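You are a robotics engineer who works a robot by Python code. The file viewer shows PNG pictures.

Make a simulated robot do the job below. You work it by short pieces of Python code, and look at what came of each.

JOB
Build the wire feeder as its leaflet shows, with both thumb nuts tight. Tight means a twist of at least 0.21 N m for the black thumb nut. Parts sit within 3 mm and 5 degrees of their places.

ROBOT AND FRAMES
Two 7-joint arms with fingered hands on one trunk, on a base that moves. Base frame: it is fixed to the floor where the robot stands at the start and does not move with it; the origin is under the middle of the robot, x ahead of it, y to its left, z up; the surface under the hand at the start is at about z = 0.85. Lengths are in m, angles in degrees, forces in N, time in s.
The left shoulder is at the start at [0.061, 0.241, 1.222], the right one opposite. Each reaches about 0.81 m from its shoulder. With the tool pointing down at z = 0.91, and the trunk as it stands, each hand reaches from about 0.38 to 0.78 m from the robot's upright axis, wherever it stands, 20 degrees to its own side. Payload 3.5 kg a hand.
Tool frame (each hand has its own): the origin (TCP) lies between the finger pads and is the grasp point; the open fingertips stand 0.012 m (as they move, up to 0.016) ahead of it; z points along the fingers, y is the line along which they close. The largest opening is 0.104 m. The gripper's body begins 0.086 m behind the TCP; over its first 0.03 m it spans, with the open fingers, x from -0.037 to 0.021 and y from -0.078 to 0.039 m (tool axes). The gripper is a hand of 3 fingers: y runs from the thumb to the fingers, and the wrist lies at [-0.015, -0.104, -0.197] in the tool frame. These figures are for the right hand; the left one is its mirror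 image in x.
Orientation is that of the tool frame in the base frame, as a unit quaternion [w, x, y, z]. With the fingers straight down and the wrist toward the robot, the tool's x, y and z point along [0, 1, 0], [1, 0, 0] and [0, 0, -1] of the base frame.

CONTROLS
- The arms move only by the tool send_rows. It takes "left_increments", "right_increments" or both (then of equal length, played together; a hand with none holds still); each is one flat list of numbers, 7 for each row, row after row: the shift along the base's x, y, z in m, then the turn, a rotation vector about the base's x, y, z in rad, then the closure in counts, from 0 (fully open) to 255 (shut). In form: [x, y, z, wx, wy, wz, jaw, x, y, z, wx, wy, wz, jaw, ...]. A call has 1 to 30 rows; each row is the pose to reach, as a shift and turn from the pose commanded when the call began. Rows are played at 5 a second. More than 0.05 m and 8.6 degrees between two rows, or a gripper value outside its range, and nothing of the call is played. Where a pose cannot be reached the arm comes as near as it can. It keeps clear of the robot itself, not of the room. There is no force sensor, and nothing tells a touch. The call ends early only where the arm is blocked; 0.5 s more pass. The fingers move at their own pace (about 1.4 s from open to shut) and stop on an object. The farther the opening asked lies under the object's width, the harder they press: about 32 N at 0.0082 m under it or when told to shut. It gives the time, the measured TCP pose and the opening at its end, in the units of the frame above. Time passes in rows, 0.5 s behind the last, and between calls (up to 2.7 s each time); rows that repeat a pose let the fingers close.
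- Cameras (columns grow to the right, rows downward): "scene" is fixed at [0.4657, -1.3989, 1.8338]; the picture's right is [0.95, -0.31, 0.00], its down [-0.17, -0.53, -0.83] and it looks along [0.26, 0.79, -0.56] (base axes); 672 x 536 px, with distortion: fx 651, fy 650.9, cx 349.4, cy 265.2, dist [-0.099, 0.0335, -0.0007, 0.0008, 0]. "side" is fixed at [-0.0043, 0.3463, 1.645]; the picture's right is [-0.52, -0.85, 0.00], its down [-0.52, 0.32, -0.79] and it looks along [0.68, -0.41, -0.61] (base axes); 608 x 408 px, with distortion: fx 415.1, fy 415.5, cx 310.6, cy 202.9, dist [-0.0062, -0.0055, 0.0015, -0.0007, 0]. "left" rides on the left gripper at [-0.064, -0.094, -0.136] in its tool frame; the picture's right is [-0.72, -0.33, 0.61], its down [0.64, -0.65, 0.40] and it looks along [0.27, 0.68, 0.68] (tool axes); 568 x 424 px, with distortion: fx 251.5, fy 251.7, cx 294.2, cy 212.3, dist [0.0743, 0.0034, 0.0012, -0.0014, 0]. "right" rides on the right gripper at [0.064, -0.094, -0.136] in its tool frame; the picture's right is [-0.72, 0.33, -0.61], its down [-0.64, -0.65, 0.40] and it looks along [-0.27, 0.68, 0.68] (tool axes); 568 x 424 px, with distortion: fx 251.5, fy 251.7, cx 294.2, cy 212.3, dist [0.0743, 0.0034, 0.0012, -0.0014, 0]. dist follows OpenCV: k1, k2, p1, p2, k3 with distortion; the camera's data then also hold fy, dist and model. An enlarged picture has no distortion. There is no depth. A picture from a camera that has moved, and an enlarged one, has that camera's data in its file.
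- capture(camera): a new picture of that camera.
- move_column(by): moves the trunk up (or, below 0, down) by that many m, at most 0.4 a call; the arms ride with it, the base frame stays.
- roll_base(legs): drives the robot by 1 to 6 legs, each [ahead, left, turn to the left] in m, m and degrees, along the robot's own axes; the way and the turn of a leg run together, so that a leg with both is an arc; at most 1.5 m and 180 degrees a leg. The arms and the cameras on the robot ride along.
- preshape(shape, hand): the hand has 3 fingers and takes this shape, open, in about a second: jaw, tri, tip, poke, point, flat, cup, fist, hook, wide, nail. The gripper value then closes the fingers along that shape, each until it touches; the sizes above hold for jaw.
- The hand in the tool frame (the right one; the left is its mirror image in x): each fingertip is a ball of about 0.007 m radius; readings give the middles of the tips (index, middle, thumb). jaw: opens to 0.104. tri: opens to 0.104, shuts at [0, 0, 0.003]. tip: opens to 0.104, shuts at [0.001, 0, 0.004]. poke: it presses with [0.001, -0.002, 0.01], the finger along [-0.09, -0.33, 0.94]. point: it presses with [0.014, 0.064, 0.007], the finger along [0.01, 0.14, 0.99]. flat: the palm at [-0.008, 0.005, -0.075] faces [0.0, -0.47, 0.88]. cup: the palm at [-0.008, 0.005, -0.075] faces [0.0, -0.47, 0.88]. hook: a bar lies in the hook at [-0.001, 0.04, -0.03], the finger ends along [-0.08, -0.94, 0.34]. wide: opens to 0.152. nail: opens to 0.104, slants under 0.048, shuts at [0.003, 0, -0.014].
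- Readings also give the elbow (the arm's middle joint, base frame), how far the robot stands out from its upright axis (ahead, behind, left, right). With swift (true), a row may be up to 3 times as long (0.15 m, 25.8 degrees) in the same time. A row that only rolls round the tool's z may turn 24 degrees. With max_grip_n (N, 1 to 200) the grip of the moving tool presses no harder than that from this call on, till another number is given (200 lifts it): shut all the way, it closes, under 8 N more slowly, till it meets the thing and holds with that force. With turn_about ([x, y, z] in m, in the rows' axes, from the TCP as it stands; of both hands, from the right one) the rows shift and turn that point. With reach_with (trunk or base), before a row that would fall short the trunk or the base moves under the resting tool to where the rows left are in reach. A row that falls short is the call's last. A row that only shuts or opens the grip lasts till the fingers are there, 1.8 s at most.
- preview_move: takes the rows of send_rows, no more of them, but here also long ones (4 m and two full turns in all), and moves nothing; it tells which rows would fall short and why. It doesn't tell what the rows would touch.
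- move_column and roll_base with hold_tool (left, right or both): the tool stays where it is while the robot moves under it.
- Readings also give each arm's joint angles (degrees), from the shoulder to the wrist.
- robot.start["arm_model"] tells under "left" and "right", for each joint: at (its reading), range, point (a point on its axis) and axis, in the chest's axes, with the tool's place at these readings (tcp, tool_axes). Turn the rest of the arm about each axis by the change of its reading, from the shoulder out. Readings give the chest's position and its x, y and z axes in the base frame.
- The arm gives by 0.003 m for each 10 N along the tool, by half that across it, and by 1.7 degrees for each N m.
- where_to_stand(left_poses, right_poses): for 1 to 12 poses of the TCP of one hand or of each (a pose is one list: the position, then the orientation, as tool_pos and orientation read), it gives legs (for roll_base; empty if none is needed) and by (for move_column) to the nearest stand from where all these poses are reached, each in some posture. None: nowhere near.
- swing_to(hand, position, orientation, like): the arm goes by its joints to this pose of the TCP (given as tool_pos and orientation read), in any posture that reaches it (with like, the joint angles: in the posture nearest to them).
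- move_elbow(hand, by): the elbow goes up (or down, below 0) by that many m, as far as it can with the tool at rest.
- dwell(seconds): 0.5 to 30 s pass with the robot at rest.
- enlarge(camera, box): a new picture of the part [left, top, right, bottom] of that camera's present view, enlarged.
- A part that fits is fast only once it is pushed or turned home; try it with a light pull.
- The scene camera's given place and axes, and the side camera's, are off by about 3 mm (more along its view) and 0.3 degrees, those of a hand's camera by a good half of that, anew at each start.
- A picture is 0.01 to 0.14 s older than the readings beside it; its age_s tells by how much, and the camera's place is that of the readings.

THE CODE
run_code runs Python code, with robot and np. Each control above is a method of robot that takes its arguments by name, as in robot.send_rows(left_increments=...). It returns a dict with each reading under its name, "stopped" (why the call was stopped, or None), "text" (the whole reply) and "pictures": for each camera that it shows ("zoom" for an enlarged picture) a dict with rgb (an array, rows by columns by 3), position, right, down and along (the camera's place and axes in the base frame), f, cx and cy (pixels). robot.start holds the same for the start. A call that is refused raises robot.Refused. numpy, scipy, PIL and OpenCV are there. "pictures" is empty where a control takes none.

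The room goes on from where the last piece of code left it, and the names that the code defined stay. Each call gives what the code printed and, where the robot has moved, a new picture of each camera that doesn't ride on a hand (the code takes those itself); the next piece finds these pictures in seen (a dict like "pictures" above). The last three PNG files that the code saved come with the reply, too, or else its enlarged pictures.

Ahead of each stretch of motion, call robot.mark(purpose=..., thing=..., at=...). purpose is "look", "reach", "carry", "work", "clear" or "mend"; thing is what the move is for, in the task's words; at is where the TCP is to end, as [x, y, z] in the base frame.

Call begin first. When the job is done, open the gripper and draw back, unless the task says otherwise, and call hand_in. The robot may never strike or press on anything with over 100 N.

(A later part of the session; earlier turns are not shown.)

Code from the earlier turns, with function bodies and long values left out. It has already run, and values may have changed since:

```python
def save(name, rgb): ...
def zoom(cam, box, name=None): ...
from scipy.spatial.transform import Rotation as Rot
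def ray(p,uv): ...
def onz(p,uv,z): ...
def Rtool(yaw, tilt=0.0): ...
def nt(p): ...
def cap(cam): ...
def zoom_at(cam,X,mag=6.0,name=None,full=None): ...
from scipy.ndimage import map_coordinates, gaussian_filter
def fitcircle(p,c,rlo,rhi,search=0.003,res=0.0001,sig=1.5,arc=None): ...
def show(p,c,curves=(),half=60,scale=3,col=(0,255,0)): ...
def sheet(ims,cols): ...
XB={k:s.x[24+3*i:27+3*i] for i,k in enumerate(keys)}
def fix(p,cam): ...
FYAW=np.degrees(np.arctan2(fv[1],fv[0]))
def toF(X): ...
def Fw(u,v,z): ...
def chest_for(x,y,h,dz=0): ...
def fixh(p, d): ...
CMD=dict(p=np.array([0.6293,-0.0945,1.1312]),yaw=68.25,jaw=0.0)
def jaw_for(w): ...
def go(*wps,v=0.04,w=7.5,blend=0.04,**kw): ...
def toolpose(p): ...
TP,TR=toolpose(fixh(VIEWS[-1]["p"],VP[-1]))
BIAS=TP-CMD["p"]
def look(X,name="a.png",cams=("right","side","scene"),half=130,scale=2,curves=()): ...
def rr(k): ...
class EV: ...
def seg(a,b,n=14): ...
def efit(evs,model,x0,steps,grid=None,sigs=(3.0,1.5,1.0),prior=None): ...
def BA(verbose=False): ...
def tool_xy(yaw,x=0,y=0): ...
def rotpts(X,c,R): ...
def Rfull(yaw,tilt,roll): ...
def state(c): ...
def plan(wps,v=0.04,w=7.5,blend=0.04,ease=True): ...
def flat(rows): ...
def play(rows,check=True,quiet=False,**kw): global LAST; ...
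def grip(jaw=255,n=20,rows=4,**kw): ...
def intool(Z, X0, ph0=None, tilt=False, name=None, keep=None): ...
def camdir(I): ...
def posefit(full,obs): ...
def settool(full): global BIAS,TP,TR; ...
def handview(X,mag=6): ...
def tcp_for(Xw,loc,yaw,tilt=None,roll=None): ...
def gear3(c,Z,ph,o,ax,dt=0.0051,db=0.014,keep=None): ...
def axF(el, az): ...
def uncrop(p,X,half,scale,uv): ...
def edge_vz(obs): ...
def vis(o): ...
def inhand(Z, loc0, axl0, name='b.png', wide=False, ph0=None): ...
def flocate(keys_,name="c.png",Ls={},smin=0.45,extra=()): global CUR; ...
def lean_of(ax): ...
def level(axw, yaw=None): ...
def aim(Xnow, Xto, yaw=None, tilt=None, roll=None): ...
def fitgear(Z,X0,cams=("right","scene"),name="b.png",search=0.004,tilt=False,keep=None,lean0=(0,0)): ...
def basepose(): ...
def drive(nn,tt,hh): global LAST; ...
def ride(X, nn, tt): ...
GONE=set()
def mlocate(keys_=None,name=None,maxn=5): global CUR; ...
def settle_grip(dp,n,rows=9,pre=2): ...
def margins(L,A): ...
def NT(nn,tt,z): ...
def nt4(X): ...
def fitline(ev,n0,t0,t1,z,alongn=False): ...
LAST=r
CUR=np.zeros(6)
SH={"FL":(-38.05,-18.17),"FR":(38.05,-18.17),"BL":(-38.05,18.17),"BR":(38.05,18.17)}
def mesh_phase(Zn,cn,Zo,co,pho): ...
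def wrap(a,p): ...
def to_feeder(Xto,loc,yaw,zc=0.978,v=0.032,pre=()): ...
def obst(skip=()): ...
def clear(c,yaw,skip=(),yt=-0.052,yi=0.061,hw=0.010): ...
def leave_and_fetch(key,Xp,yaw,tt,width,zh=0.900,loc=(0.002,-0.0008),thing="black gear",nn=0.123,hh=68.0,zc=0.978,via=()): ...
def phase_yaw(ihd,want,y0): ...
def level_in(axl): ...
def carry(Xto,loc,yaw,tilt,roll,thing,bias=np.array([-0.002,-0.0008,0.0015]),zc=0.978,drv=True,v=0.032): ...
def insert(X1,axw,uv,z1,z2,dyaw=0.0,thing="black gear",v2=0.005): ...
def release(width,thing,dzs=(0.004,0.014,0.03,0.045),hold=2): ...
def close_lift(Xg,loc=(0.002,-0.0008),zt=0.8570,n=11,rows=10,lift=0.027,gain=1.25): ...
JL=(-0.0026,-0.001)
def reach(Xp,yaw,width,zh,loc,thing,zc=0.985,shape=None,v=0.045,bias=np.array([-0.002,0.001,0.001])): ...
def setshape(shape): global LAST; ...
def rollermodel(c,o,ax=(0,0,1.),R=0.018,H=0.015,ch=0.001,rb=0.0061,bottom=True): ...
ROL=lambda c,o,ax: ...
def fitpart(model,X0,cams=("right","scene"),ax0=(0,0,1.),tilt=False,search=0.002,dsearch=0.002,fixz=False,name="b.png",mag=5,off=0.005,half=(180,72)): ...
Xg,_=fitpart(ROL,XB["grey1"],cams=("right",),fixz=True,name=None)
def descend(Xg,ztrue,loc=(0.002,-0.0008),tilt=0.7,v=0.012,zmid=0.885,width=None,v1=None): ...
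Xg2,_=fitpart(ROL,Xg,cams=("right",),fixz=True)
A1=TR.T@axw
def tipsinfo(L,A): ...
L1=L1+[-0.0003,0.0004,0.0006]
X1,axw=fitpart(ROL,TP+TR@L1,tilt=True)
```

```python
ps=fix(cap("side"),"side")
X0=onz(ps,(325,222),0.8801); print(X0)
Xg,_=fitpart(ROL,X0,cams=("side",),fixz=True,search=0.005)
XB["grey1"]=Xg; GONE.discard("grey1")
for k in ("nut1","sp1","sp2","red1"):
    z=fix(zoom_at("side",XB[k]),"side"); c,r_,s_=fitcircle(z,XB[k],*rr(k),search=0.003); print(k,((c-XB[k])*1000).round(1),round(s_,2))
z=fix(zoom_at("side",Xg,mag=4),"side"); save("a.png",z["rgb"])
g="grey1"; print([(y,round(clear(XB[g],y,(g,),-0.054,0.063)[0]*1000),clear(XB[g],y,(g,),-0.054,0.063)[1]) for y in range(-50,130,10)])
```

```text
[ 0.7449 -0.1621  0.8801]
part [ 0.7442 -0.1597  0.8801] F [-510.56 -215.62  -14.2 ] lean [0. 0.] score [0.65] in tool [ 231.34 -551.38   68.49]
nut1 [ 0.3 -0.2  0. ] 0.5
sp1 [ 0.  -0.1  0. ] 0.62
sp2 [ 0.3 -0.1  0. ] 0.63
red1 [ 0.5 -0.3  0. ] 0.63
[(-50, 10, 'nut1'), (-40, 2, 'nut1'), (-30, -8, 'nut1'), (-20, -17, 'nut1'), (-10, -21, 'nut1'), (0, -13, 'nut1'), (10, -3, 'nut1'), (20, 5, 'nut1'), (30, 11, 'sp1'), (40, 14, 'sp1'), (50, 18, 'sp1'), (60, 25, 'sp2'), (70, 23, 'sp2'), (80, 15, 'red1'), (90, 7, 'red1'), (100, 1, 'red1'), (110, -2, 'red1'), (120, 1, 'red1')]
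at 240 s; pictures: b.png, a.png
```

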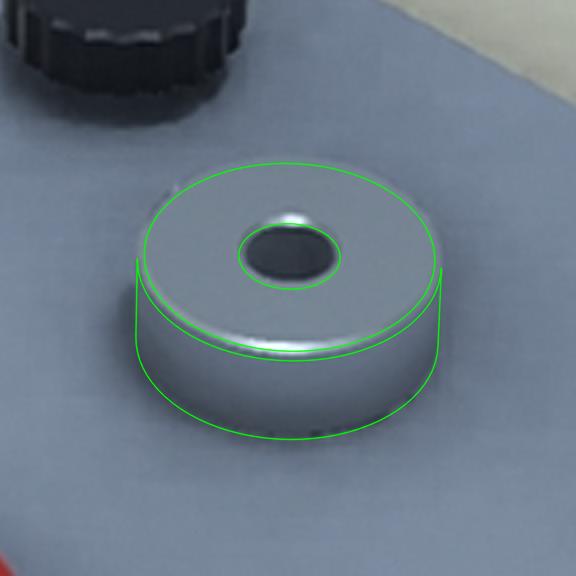

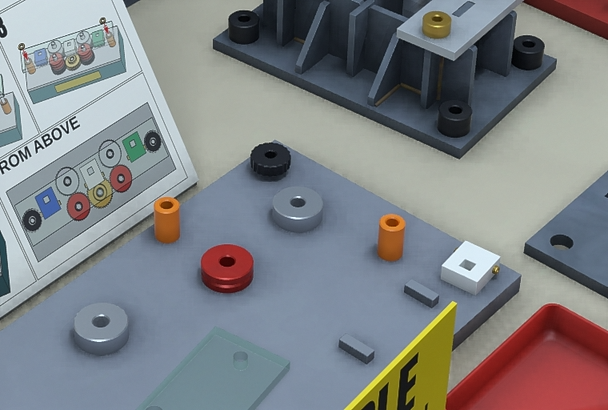

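```python
NL=(0.002,-0.0008)
h=np.r_[Xg[:2],0]-tool_xy(55,*NL)+[0.002,-0.002,0.925]; p0=CMD["p"]
robot.mark(purpose="mend",thing="grey roller",at=[float(x) for x in h])
go(dict(p=[p0[0],p0[1],0.99],v=0.025),dict(p=[h[0],h[1],0.99],yaw=55,jaw=0.0,v=0.045),dict(p=h,v=0.03),blend=0.03)
setshape("nail")
mlocate()
Xg,_=fitpart(ROL,Xg,cams=("right",),fixz=True)
```

```text
t 244.0 rows 18 cmd [ 0.7483 -0.1621  0.925 ] 55.0 read-cmd [-2.4  2.5  0.6] -0.28 w 0.0975 elbow [0.829, -0.4734, 1.2337] q [105.2, 49.2, -119.3, 109.3, 46.5, -61.3, 91.2] 
    tips [[0.0063, 0.0539, 0.0039], [-0.0105, 0.0589, 0.0033], [0.0003, -0.0601, 0.0013]]
245.0 nail 0.0945 None [[0.0002, 0.0554, 0.0034], [-0.0095, -0.004, -0.0447], [0.0003, -0.0601, 0.0013]]
[('sp1', [0.2, -1.2], 0.81), ('red1', [0.5, -0.9], 0.69), ('sp2', [0.1, -1.3], 0.77), ('grey2', [0.4, -0.9], 0.77)] res [0.09 0.15 0.22 0.09]
tool [ 0.7449 -0.1593  0.925 ] bias [-3.42  2.83 -0.03] turn off [-0.03 -0.33 -0.15]
part [ 0.7451 -0.1603  0.8801] F [-509.73 -215.01  -14.2 ] lean [0. 0.] score [0.85] in tool [-0.44 -0.8  44.86]
at 247 s; pictures: scene, side, b.png
```

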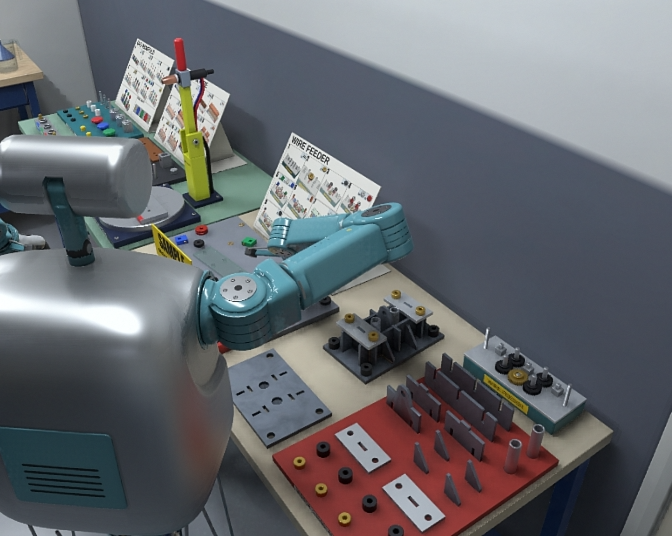

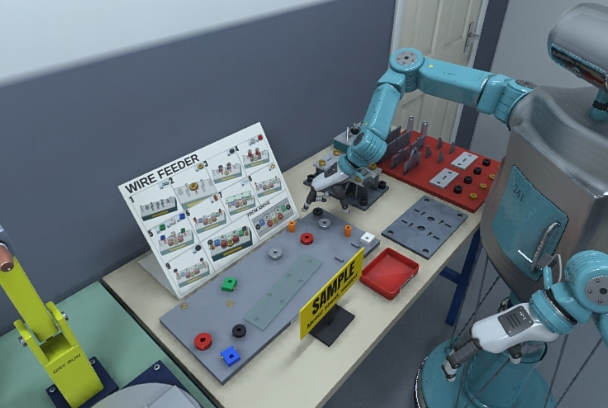

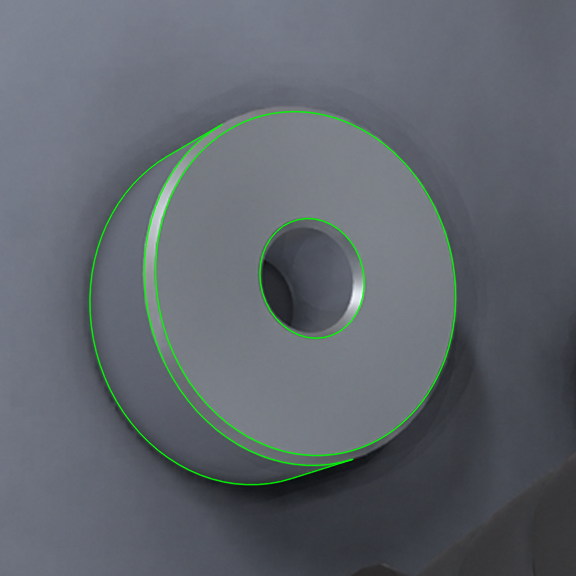

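```python
robot.mark(purpose="mend",thing="grey roller",at=[float(Xg[0]),float(Xg[1]),0.858])
descend(Xg,0.8605,loc=NL,tilt=0.7,zmid=0.900,width=0.047,v1=0.006,v=0.012)
mlocate()
Xg2,_=fitpart(ROL,Xg,cams=("right",),fixz=True)
_=look(Xg)
```

```text
t 249.1 rows 9 cmd [ 0.7506 -0.1636  0.8605] 55.0 read-cmd [-3.3  3.9 -0.9] -0.17 w 0.048 elbow [0.8209, -0.459, 1.2012] q [96.7, 46.2, -121.0, 103.2, 38.8, -56.4, 96.2] 
    tips [[0.0011, 0.031, -0.0135], [-0.0091, -0.0046, -0.0466], [-0.0006, -0.0321, -0.0138]]
[('red1', [0.0, -0.9], 0.8), ('sp1', [-0.1, -0.6], 0.69), ('grey2', [0.0, -1.0], 0.84)] res [0.08 0.07 0.01]
tool [ 0.747  -0.1596  0.8591] bias [-3.6   4.01 -1.48] turn off [ 0.17 -0.52 -0.16]
part [ 0.7457 -0.1589  0.8801] F [-510.82 -214.03  -14.2 ] lean [0. 0.] score [0.86] in tool [  1.35  -0.32 -21.05]
at 249 s; pictures: scene, side, b.png, a.png
```

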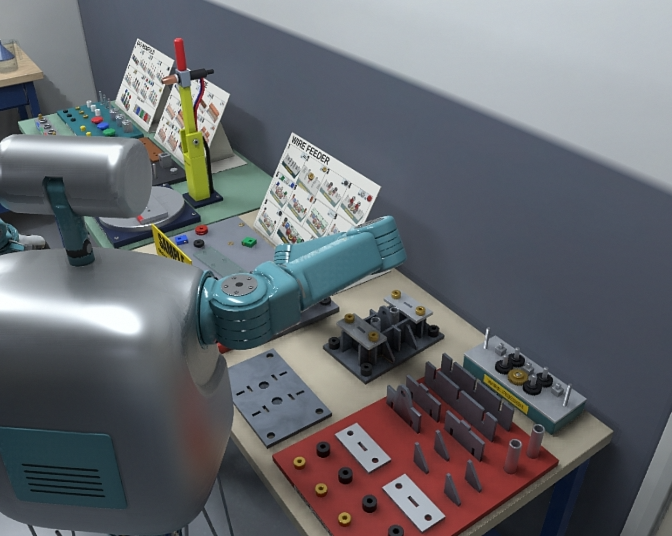

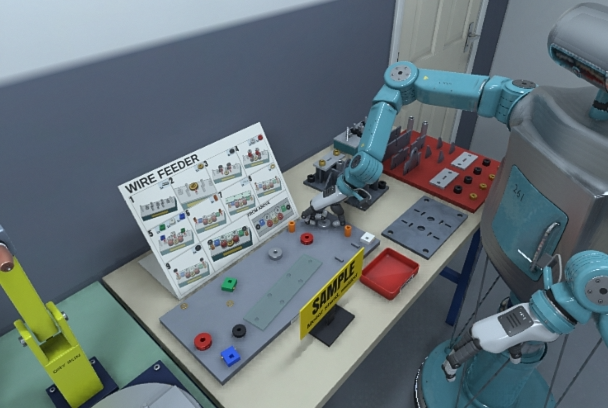

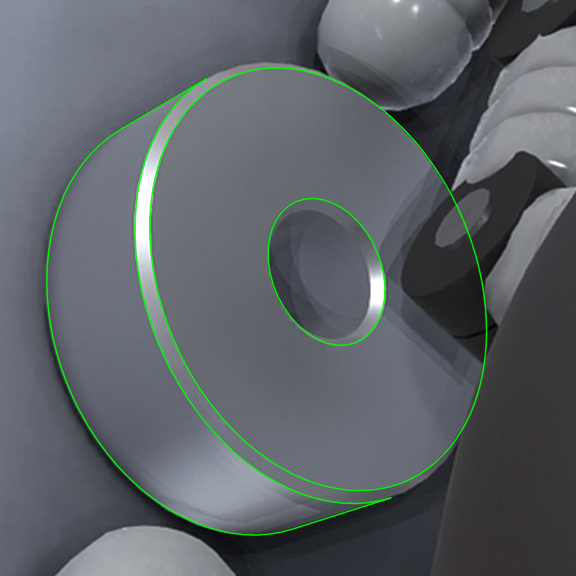

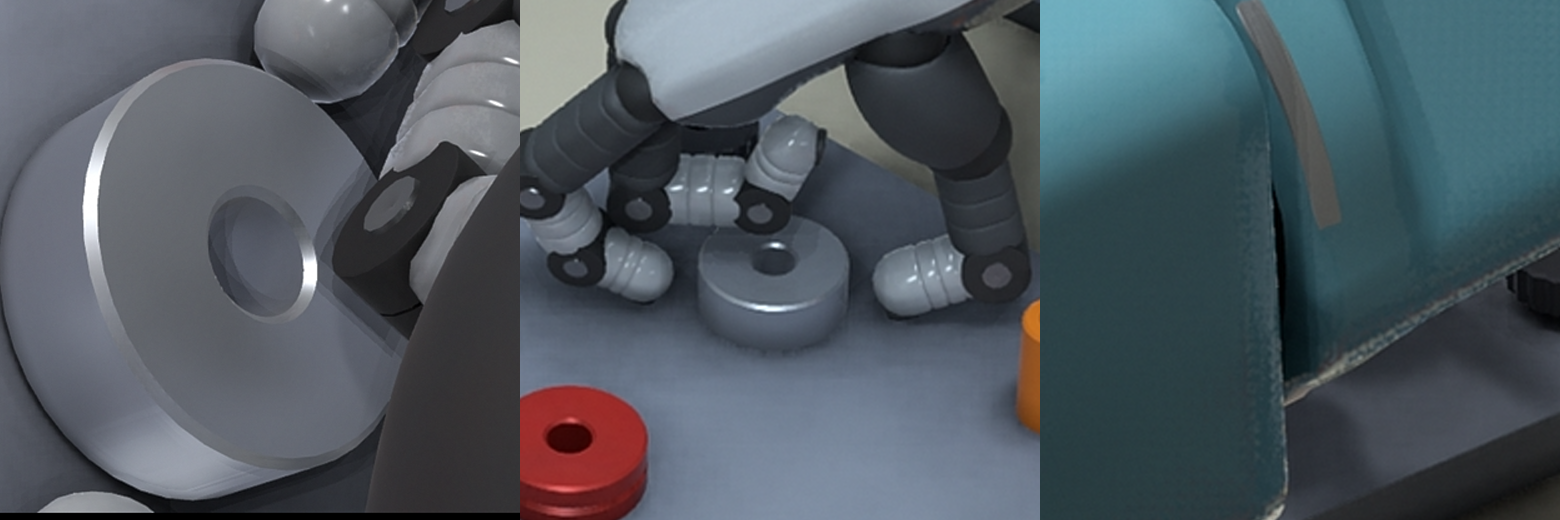

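```python
Xg2,_=fitpart(ROL,Xg2,cams=("right","side"),name=None)
close_lift(Xg2,loc=NL,zt=0.8575,n=11,rows=9)
mlocate()
X1,axw=fitpart(ROL,TP+TR@np.array([0.002,-0.0008,-0.021]),cams=("right","side"),tilt=True)
L1=TR.T@(X1-TP); A1=TR.T@axw; tipsinfo(L1,A1)
```

```text
part [ 0.7454 -0.159   0.8805] F [-510.81 -214.33  -13.82] lean [0. 0.] score [0.85, 0.65] in tool [  1.52  -0.58 -21.43]
dp [ 0.6234 -0.1665 -1.5571]
t 251.5 rows 11 cmd [ 0.7512 -0.1637  0.859 ] 55.0 read-cmd [-3.7  0.7 -1. ] -0.17 w 0.0303 elbow [0.8228, -0.4586, 1.2004] q [96.5, 46.5, -121.1, 103.3, 38.5, -56.3, 96.3] 
    tips [[0.0015, 0.0223, -0.0139], [-0.0092, -0.0029, -0.0564], [0.0022, -0.0239, -0.0141]]
t 253.0 rows 6 cmd [ 0.7512 -0.1637  0.886 ] 55.0 read-cmd [-2.6  3.  -0.8] -0.17 w 0.03 elbow [0.8273, -0.4659, 1.2179] q [101.4, 47.7, -121.7, 106.3, 42.3, -57.9, 94.5] 
    tips [[0.0015, 0.0223, -0.0139], [-0.0087, -0.0026, -0.0591], [0.0022, -0.0239, -0.0141]]
[('grey1', [-0.4, -2.9], 0.26), ('sp1', [1.0, -0.5], 0.72), ('red1', [1.2, -0.3], 0.76), ('grey2', [1.0, -0.1], 0.8)] res [0.01 0.08 0.04]
tool [ 0.7477 -0.1612  0.8848] bias [-3.54  2.52 -1.13] turn off [ 0.14 -0.55 -0.16]
part [ 0.7445 -0.1597  0.9067] F [-510.49 -215.36   12.37] lean [0.42 0.28] score [0.75, 0.72] in tool [  3.36  -0.64 -21.85]
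   tips under top mm [  7.9 -37.4   7.8] radial [23.1 11.9 23.3]
at 253 s; pictures: scene, side, b.png
```

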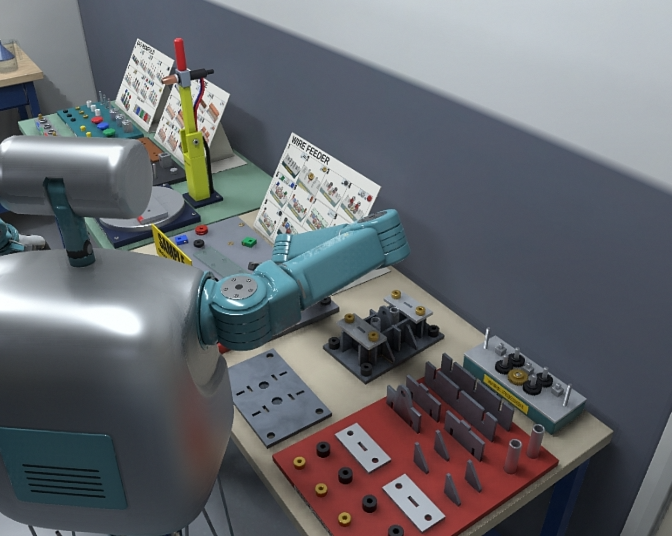

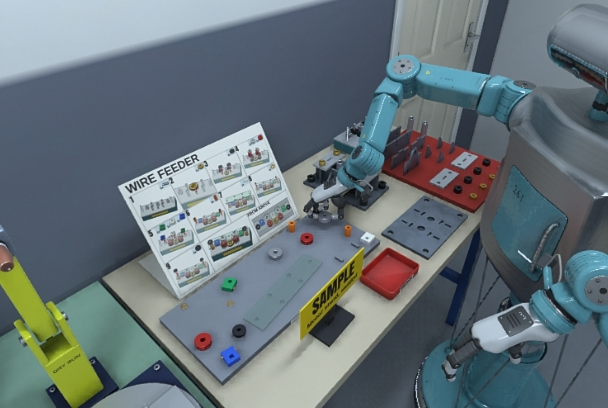

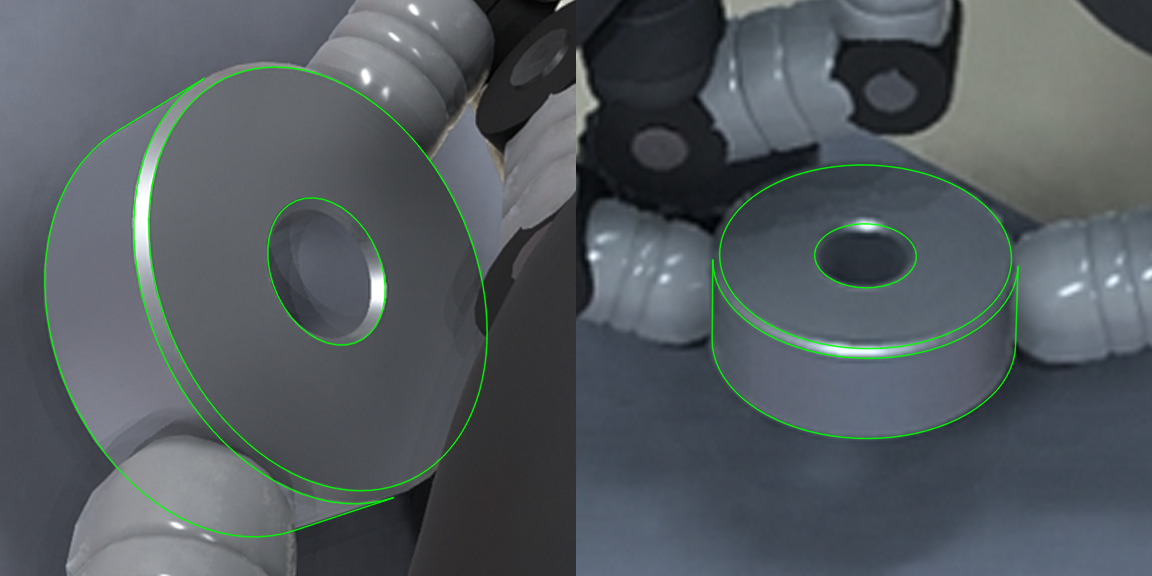

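```python
GONE.add("grey1")
def inhand2(model,L,A=(0,0,-1.),name=None,search=0.002):
    global CUR
    CUR=np.zeros(6); full=cap("right")
    global TP,TR
    TP,TR=toolpose(fixh(full,CUR))
    X,axw=fitpart(model,TP+TR@L,cams=("right",),ax0=TR@np.array(A),tilt=True,name=name,dsearch=0.0004,search=search)
    return TR.T@(X-TP),TR.T@axw
La,Aa=inhand2(ROL,L1,A1)
h=tcp_for(Fw(*SH["BR"],58.5),L1,FYAW-44,0,0)
robot.mark(purpose="carry",thing="grey roller",at=[float(x) for x in h])
go(dict(p=[CMD["p"][0],CMD["p"][1],0.925],v=0.015),max_grip_n=9)
Lb,Ab=inhand2(ROL,L1,A1,name="b.png")
```

```text
part [ 0.7455 -0.1601  0.9068] F [-509.77 -214.52   12.49] lean [0.31 0.4 ] score [0.75] in tool [  3.28  -0.45 -21.6 ]
t 254.4 rows 5 cmd [ 0.7512 -0.1637  0.925 ] 55.0 read-cmd [-3.   3.  -1.3] -0.17 w 0.0296 elbow [0.8302, -0.4759, 1.2334] q [105.8, 49.7, -119.7, 109.3, 47.3, -60.9, 90.4] 
    tips [[0.0015, 0.0223, -0.0139], [-0.0087, -0.0026, -0.0591], [0.0022, -0.0239, -0.0141]]
part [ 0.7448 -0.1598  0.9449] F [-510.21 -215.11   50.55] lean [0.46 0.62] score [0.74] in tool [  3.21  -0.38 -21.31]
at 254 s; pictures: scene, side, b.png
```

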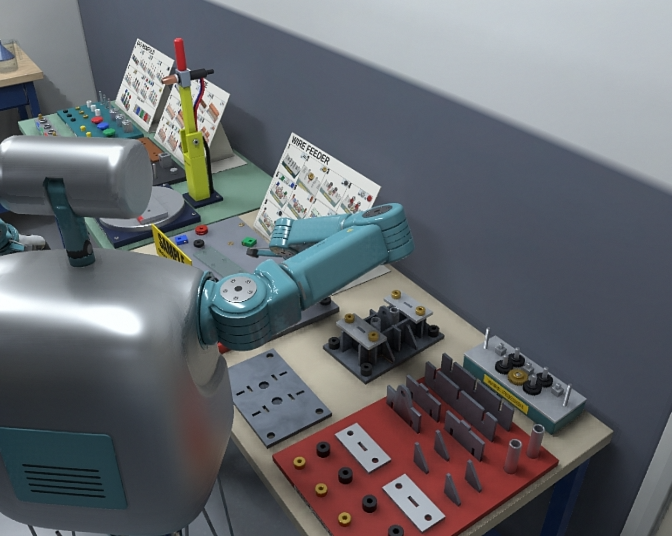

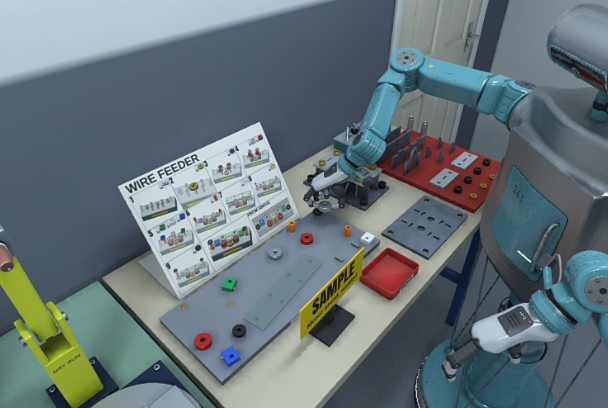

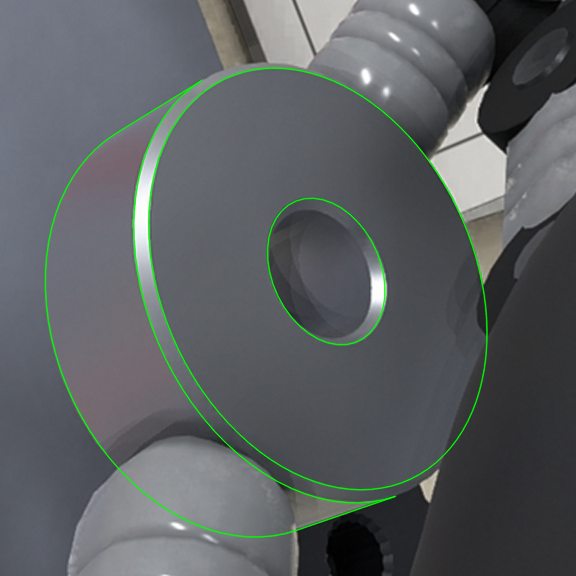

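```python
L1=Lb
carry(Fw(*SH["BR"],58.5),L1,FYAW-44,0.3,0,"grey roller",bias=np.array([-0.0032,0.0004,0.0002]),zc=0.978,drv=False,v=0.035)
flocate(["shBL_top","shFL_top"],Ls={"shFL_top":0.02,"shBL_top":0.02},name=None)
X1,axw=fitpart(ROL,TP+TR@L1,tilt=True)
```

```text
t 259.5 rows 23 cmd [ 1.1426 -0.6087  0.9313] -25.4 read-cmd [-3.5  3.8 -0.8] 0.02 w 0.0296 elbow [0.8212, -0.7354, 1.1852] q [122.2, 102.1, -125.6, 74.3, 50.6, -67.9, 78.6] 
    tips [[0.0015, 0.0223, -0.0139], [-0.0087, -0.0026, -0.0591], [0.0022, -0.0239, -0.0141]]
[('shBL_top', [-0.7, 0.2], 0.82), ('shFL_top', [-0.8, 0.4], 0.78)] res [0.08 0.11]
tool [ 1.1396 -0.6059  0.9299] bias [-2.95  2.78 -1.35] turn off [-0.8  -0.04  0.17]
part [ 1.1411 -0.6025  0.9511] F [35.53 19.63 56.75] lean [0.64 0.75] score [0.77, 0.57] in tool [  3.51  -0.14 -21.17]
at 259 s; pictures: scene, side, b.png
```

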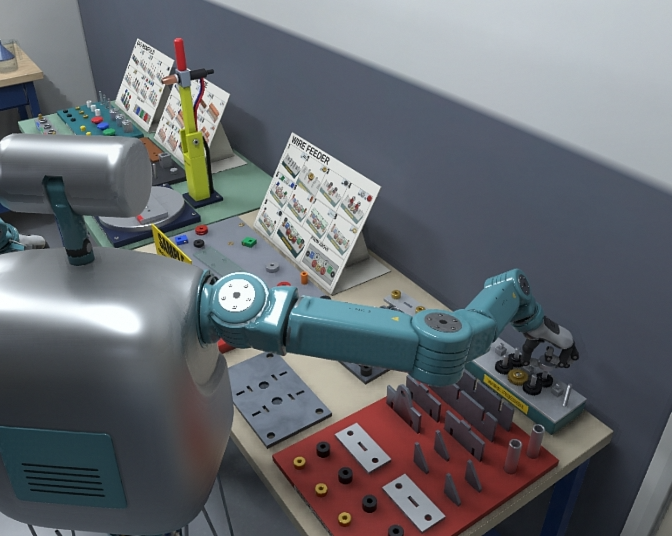

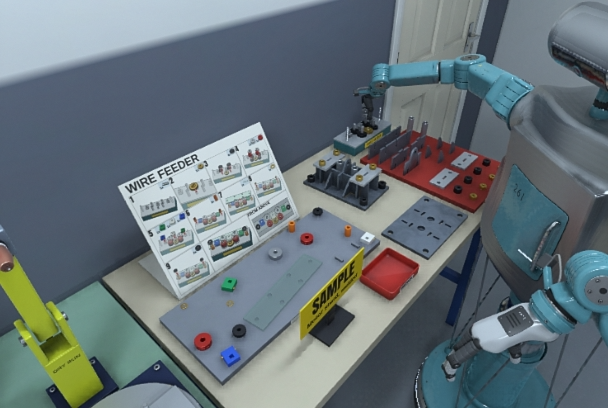

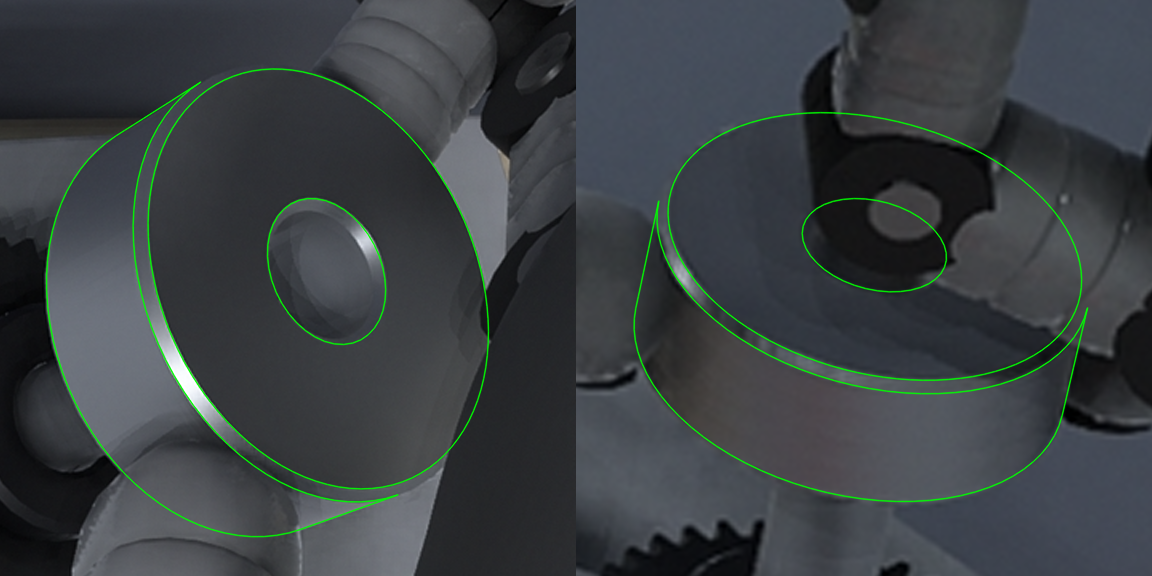

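```python
def centre_insert(model,X1,axw,uv,pins,zc,z1,z2,thing,Ls={},tol=1.4,cams=("right","scene"),v2=0.005,**kw):
    L=TR.T@(X1-TP); err=np.linalg.norm(toF(X1)[:2]-uv)
    if err>tol:
        tl,rl=level(axw)
        go(aim(X1,Fw(*uv,zc),tilt=tl,roll=rl),v=0.003)
        flocate(pins,Ls=Ls,name=None)
        X1,axw=fitpart(model,TP+TR@L,tilt=True,cams=cams,search=0.0012,dsearch=0.001,**kw)
        err=np.linalg.norm(toF(X1)[:2]-uv)
    if err<=tol+0.4:
        insert(X1,axw,uv,z1,z2,thing=thing,v2=v2)
        _=look(Fw(*uv,z2-4))
    else: print("still off",err)
    return X1,axw
X1,axw=centre_insert(ROL,X1,axw,SH["BR"],["shBL_top","shFL_top"],55.3,54.3,35.5,"grey roller",Ls={"shFL_top":0.02,"shBL_top":0.02})
```

```text
t 260.1 rows 2 cmd [ 1.1422 -0.6113  0.9298] -25.4 read-cmd [-2.9  1.6 -1. ] 0.12 w 0.0296 elbow [0.8149, -0.7411, 1.1828] q [122.0, 103.4, -125.1, 75.2, 49.7, -67.0, 79.1] 
    tips [[0.0015, 0.0223, -0.0139], [-0.0087, -0.0026, -0.0591], [0.0022, -0.0239, -0.0141]]
[('shBL_top', [0.2, 0.7], 0.78), ('shFL_top', [0.1, 0.8], 0.79)] res [0.07 0.07]
tool [ 1.1396 -0.6093  0.9289] bias [-2.64  2.02 -0.86] turn off [-0.68 -0.24  0.16]
part [ 1.1407 -0.6061  0.9501] F [38.92 18.13 55.75] lean [-0.22 -0.08] score [0.77, 0.55] in tool [  3.49  -0.12 -21.11]
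t 261.8 rows 7 cmd [ 1.1419 -0.6105  0.9095] -25.4 read-cmd [-2.1  2.5  0.2] 0.02 w 0.0296 elbow [0.8152, -0.7358, 1.1845] q [120.9, 101.9, -129.1, 73.4, 51.6, -63.1, 81.4] 
    tips [[0.0015, 0.0223, -0.0139], [-0.0087, -0.0026, -0.0591], [0.0022, -0.0239, -0.0141]]
at 262 s; pictures: scene, side, b.png, a.png
```

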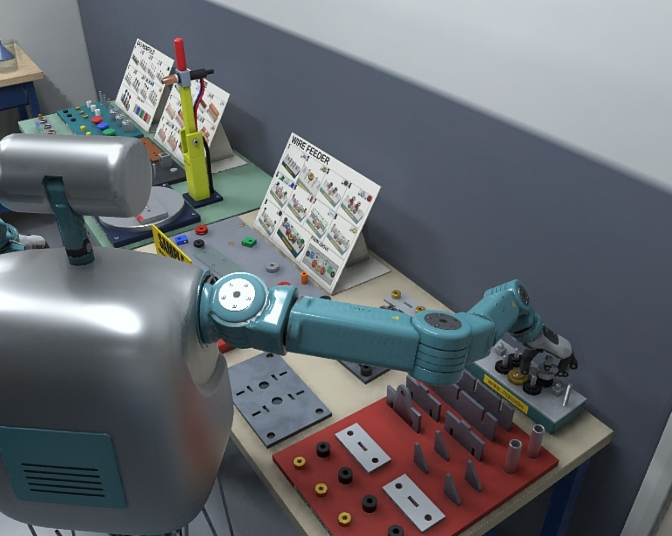

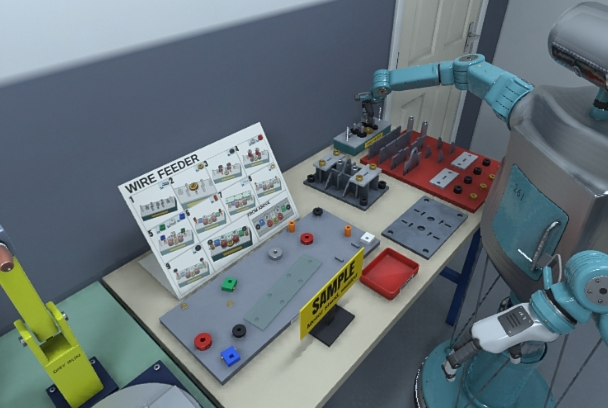

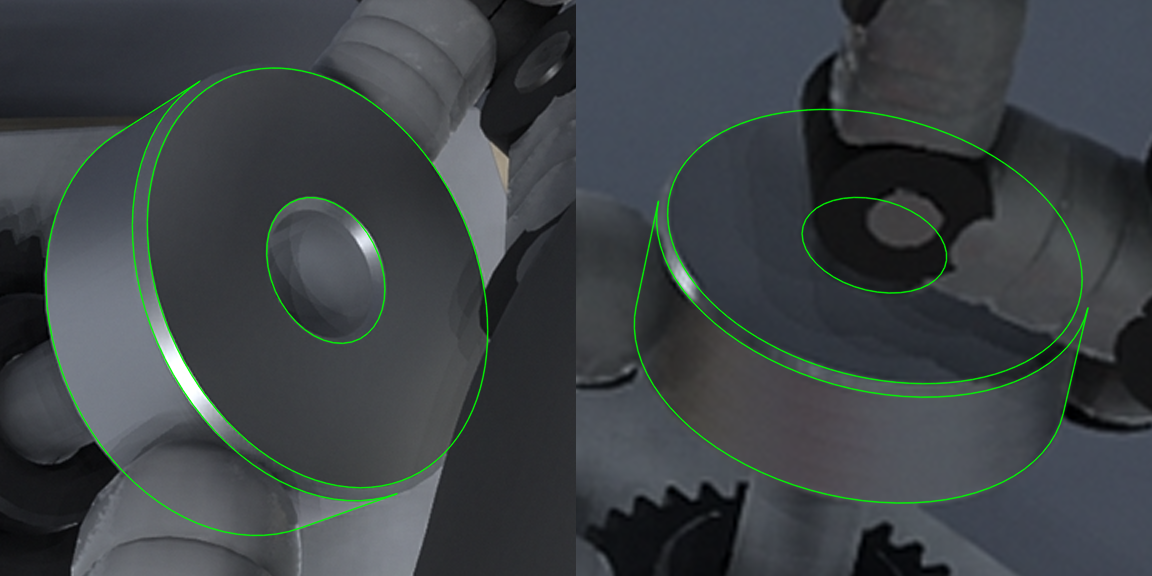

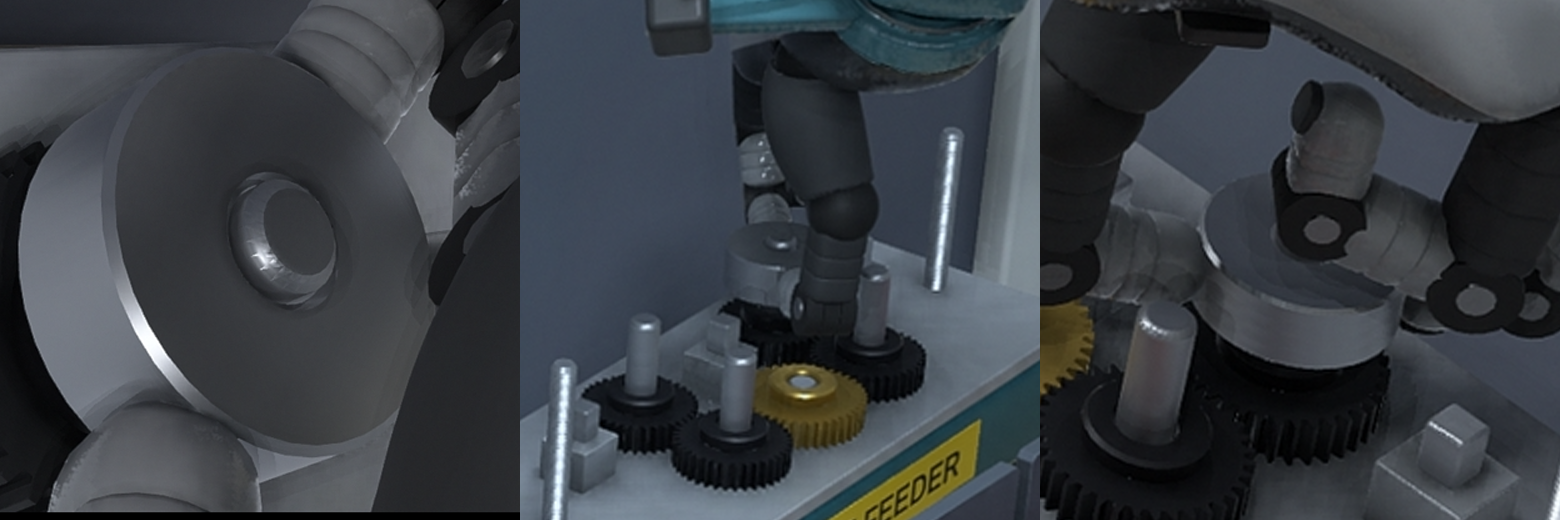

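```python
release(0.043,"grey roller")
flocate(["shBL_top","shFL_top"],Ls={"shFL_top":0.02,"shBL_top":0.02},name=None)
X,_=fitpart(ROL,Fw(*SH["BR"],29),tilt=True,search=0.0008)
ch=chest_for(*basepose())
for y in (45,55,65,75):
    r=robot.where_to_stand(right_poses=[[0.7101,0.0157,0.857,*np.roll(Rot.from_matrix(Rtool(y)).as_quat(),1).tolist()]]); print(y,r["text"].replace("\n"," | "))
```

```text
t 264.2 rows 6 cmd [ 1.1419 -0.6105  0.9545] -25.4 read-cmd [-2.3  0.5 -0.6] 0.12 w 0.0431 elbow [0.8126, -0.7434, 1.1838] q [120.9, 104.4, -118.8, 76.2, 49.9, -71.0, 75.5] 
    tips [[0.0013, 0.0294, -0.0144], [-0.0098, -0.0032, -0.0473], [0.0007, -0.029, -0.0146]]
[('shBL_top', [-0.5, 0.2], 0.81), ('shFL_top', [-0.7, 0.3], 0.83)] res [0.11 0.14]
tool [ 1.1392 -0.6114  0.9529] bias [-2.76 -0.89 -1.66] turn off [-0.48  0.06  0.12]
part [ 1.1403 -0.6054  0.9231] F [38.06 17.96 28.85] lean [ 0.35 -0.13] score [0.81, 0.77] in tool [ 5.74 -1.49 29.77]
45 legs: [] | by: -0.2
55 legs: [] | by: -0.2
65 legs: [] | by: -0.2
75 legs: [] | by: -0.2
at 264 s; pictures: scene, side, b.png
```

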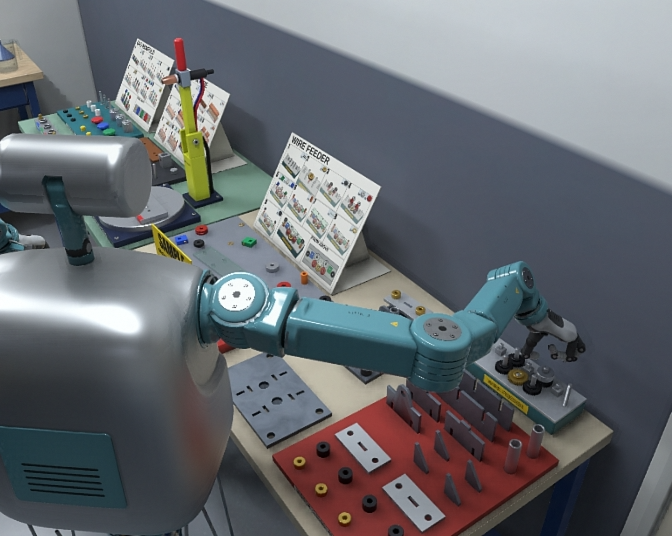

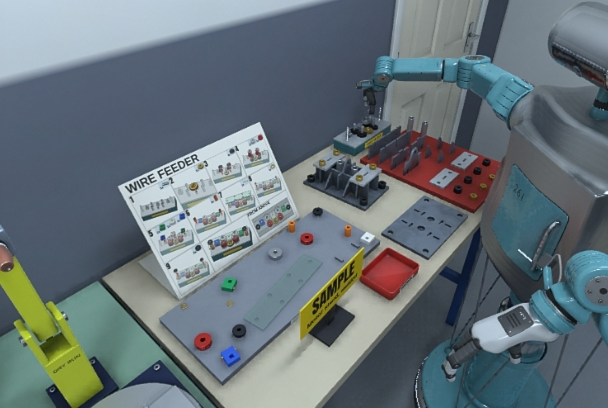

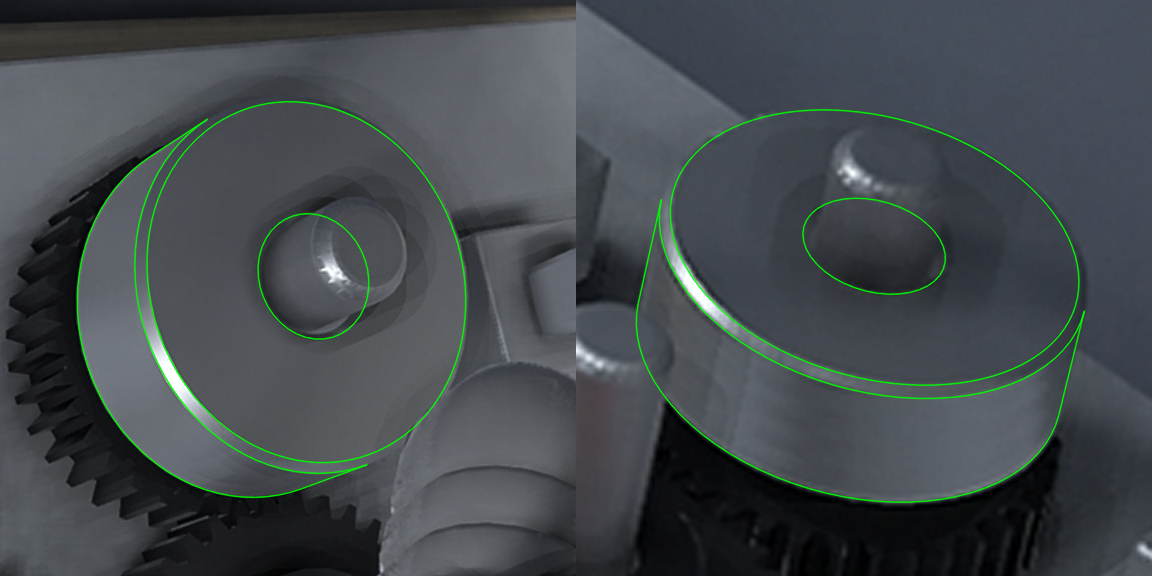

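```python
z=fix(zoom("scene",[440,290,640,470]),"scene")
ov=[seg(Fw(-200,v,-38),Fw(200,v,-38)) for v in (60,80,100,120)]
save("a.png",show(z,Fw(60,20,-10),ov,260,1.6))
reach(XB["red1"],55,0.047,0.900,NL,"red roller",zc=0.978,bias=np.array([-0.003,0.003,-0.0005]))
mlocate()
Xg,_=fitpart(ROL,XB["red1"],cams=("right","side"))
```

```text
t 268.9 rows 20 cmd [ 0.7224 -0.0885  0.9005] 55.0 read-cmd [-4.8  1.1 -2.2] -0.27 w 0.0466 elbow [0.7866, -0.4044, 1.2144] q [98.4, 34.5, -115.9, 91.1, 49.1, -58.4, 90.0] 
    tips [[0.0007, 0.0311, -0.0137], [-0.0098, -0.0032, -0.0473], [0.001, -0.0311, -0.0142]]
[('red1', [0.2, -0.4], 0.69), ('grey2', [0.1, -0.2], 0.81)] res [0.05 0.04]
tool [ 0.7182 -0.0874  0.8976] bias [-4.25  1.07 -2.94] turn off [ 0.   -0.4  -0.19]
part [ 0.7177 -0.0848  0.8794] F [-589.96 -216.98  -14.94] lean [0. 0.] score [0.71, 0.87] in tool [ 1.98  1.74 18.2 ]
at 269 s; pictures: scene, side, a.png, b.png
```

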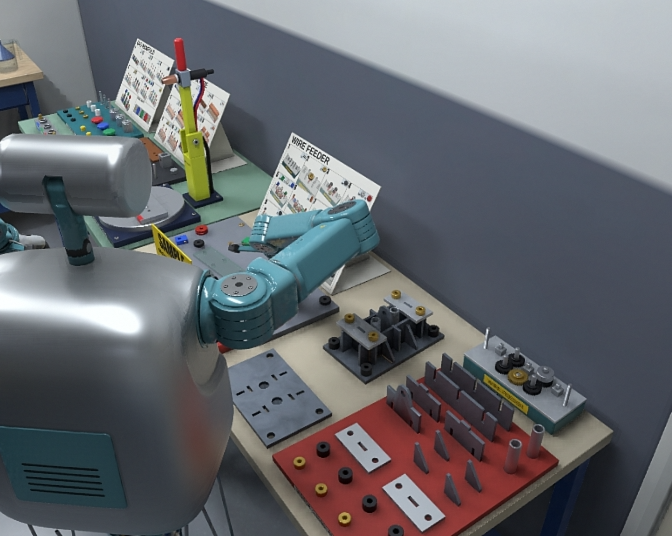

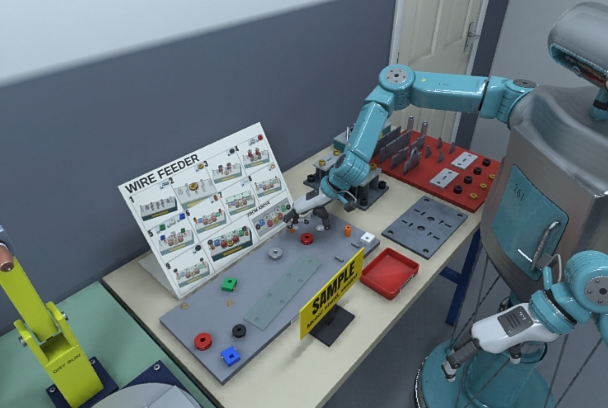

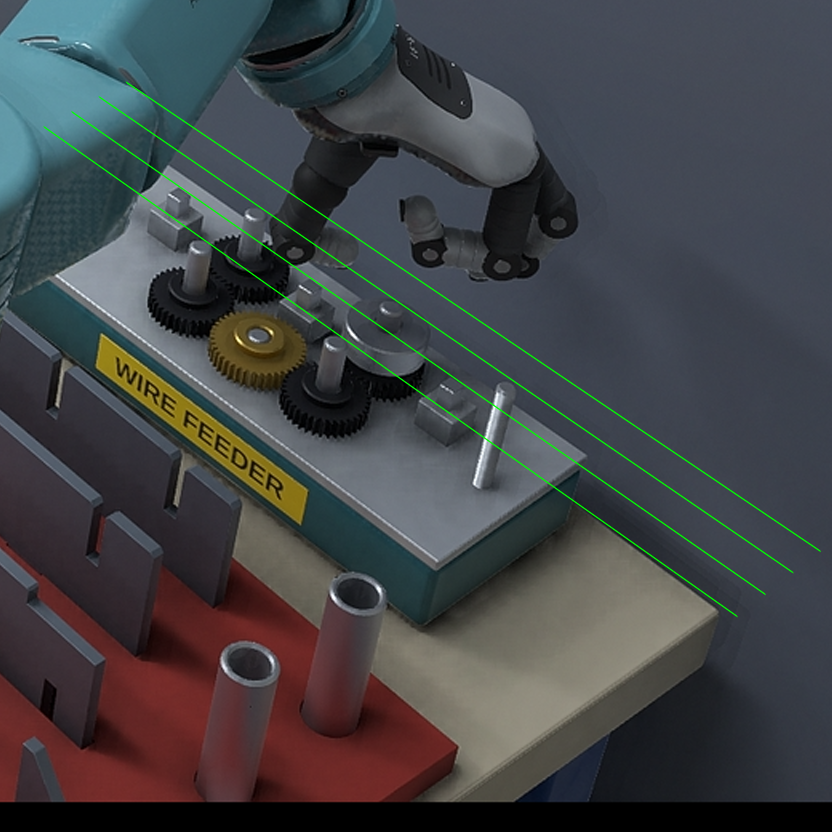

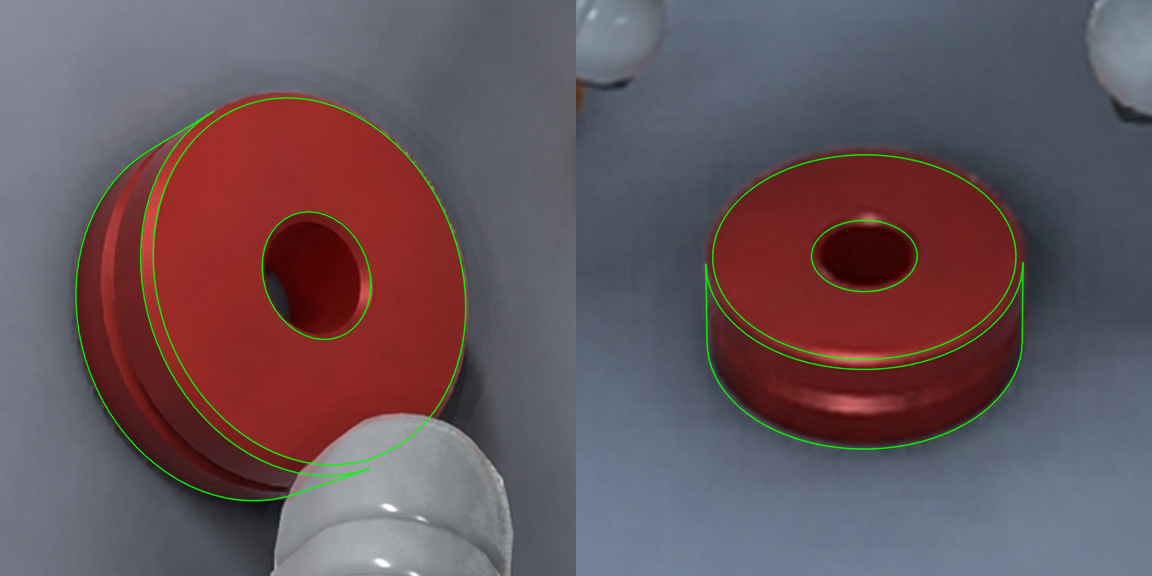

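```python
descend(Xg,0.8605,loc=NL,tilt=0.7)
mlocate()
Xg2,_=fitpart(ROL,Xg,cams=("right","side"))
def edgepts(p,cols,r0):
    g=np.asarray(p["rgb"]).astype(float).mean(2); out=[]
    for c in cols:
        a=int(r0(c)); s=g[max(a-15,0):a+15,c]; d=-np.diff(gaussian_filter(s,1)); i=d.argmax(); w_=d[max(i-2,0):i+3]; out.append((c,max(a-15,0)+0.5+np.average(np.arange(max(i-2,0),max(i-2,0)+len(w_)),weights=np.maximum(w_,1e-3))))
    return out
ps=fix(cap("scene"),"scene"); pd=fix(cap("side"),"side")
e1=edgepts(ps,range(220,665,40),lambda c:8+(c-185)*185/487); e2=edgepts(pd,range(10,380,40),lambda c:195-c*188/393)
def plane(p,e):
    D=np.array([(lambda r:r[1] if isinstance(r,tuple) else r)(ray(p,uv)) for uv in e]); n_=np.linalg.svd(D)[2][-1]; return n_,n_@p["position"],np.abs(D@n_).max()
n1,d1,r1=plane(ps,e1); n2,d2,r2=plane(pd,e2); print(r1,r2)
for y in (-0.6,0.0,0.6):
    xz=np.linalg.solve([[n1[0],n1[2]],[n2[0],n2[2]]],[d1-n1[1]*y,d2-n2[1]*y]); P=np.array([xz[0],y,xz[1]]); print(P,nt(P[:2]),toF(P).round(0))
```

```text
t 270.1 rows 5 cmd [ 0.724  -0.0864  0.8634] 55.0 read-cmd [ 0.3  3.1 -1.5] -0.28 w 0.0466 elbow [0.7778, -0.3966, 1.1884] q [93.5, 32.4, -115.9, 85.3, 46.8, -55.1, 90.0] 
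    tips [[0.0007, 0.0311, -0.0137], [-0.0098, -0.0032, -0.0473], [0.001, -0.0311, -0.0142]]
[('grey2', [1.8, -0.9], 0.86)] res [0.04]
tool [ 0.723  -0.0828  0.8613] bias [-1.05  3.62 -2.12] turn off [ 0.15 -0.8  -0.15]
part [ 0.7174 -0.0852  0.8801] F [-589.74 -217.34  -14.16] lean [0. 0.] score [0.8, 0.89] in tool [  3.    -5.19 -18.84]
0.0019408397178478734 0.027014772346322068
[-10.0338  -0.6      6.7253] [-9.768 -2.37 ] [ -3524. -10573.   5831.]
[-13.5511   0.       8.3162] [-12.955  -3.975] [ -5213. -13716.   7422.]
[-17.0683   0.6      9.9071] [-16.142  -5.58 ] [ -6901. -16860.   9013.]
at 270 s; pictures: scene, side, b.png
```

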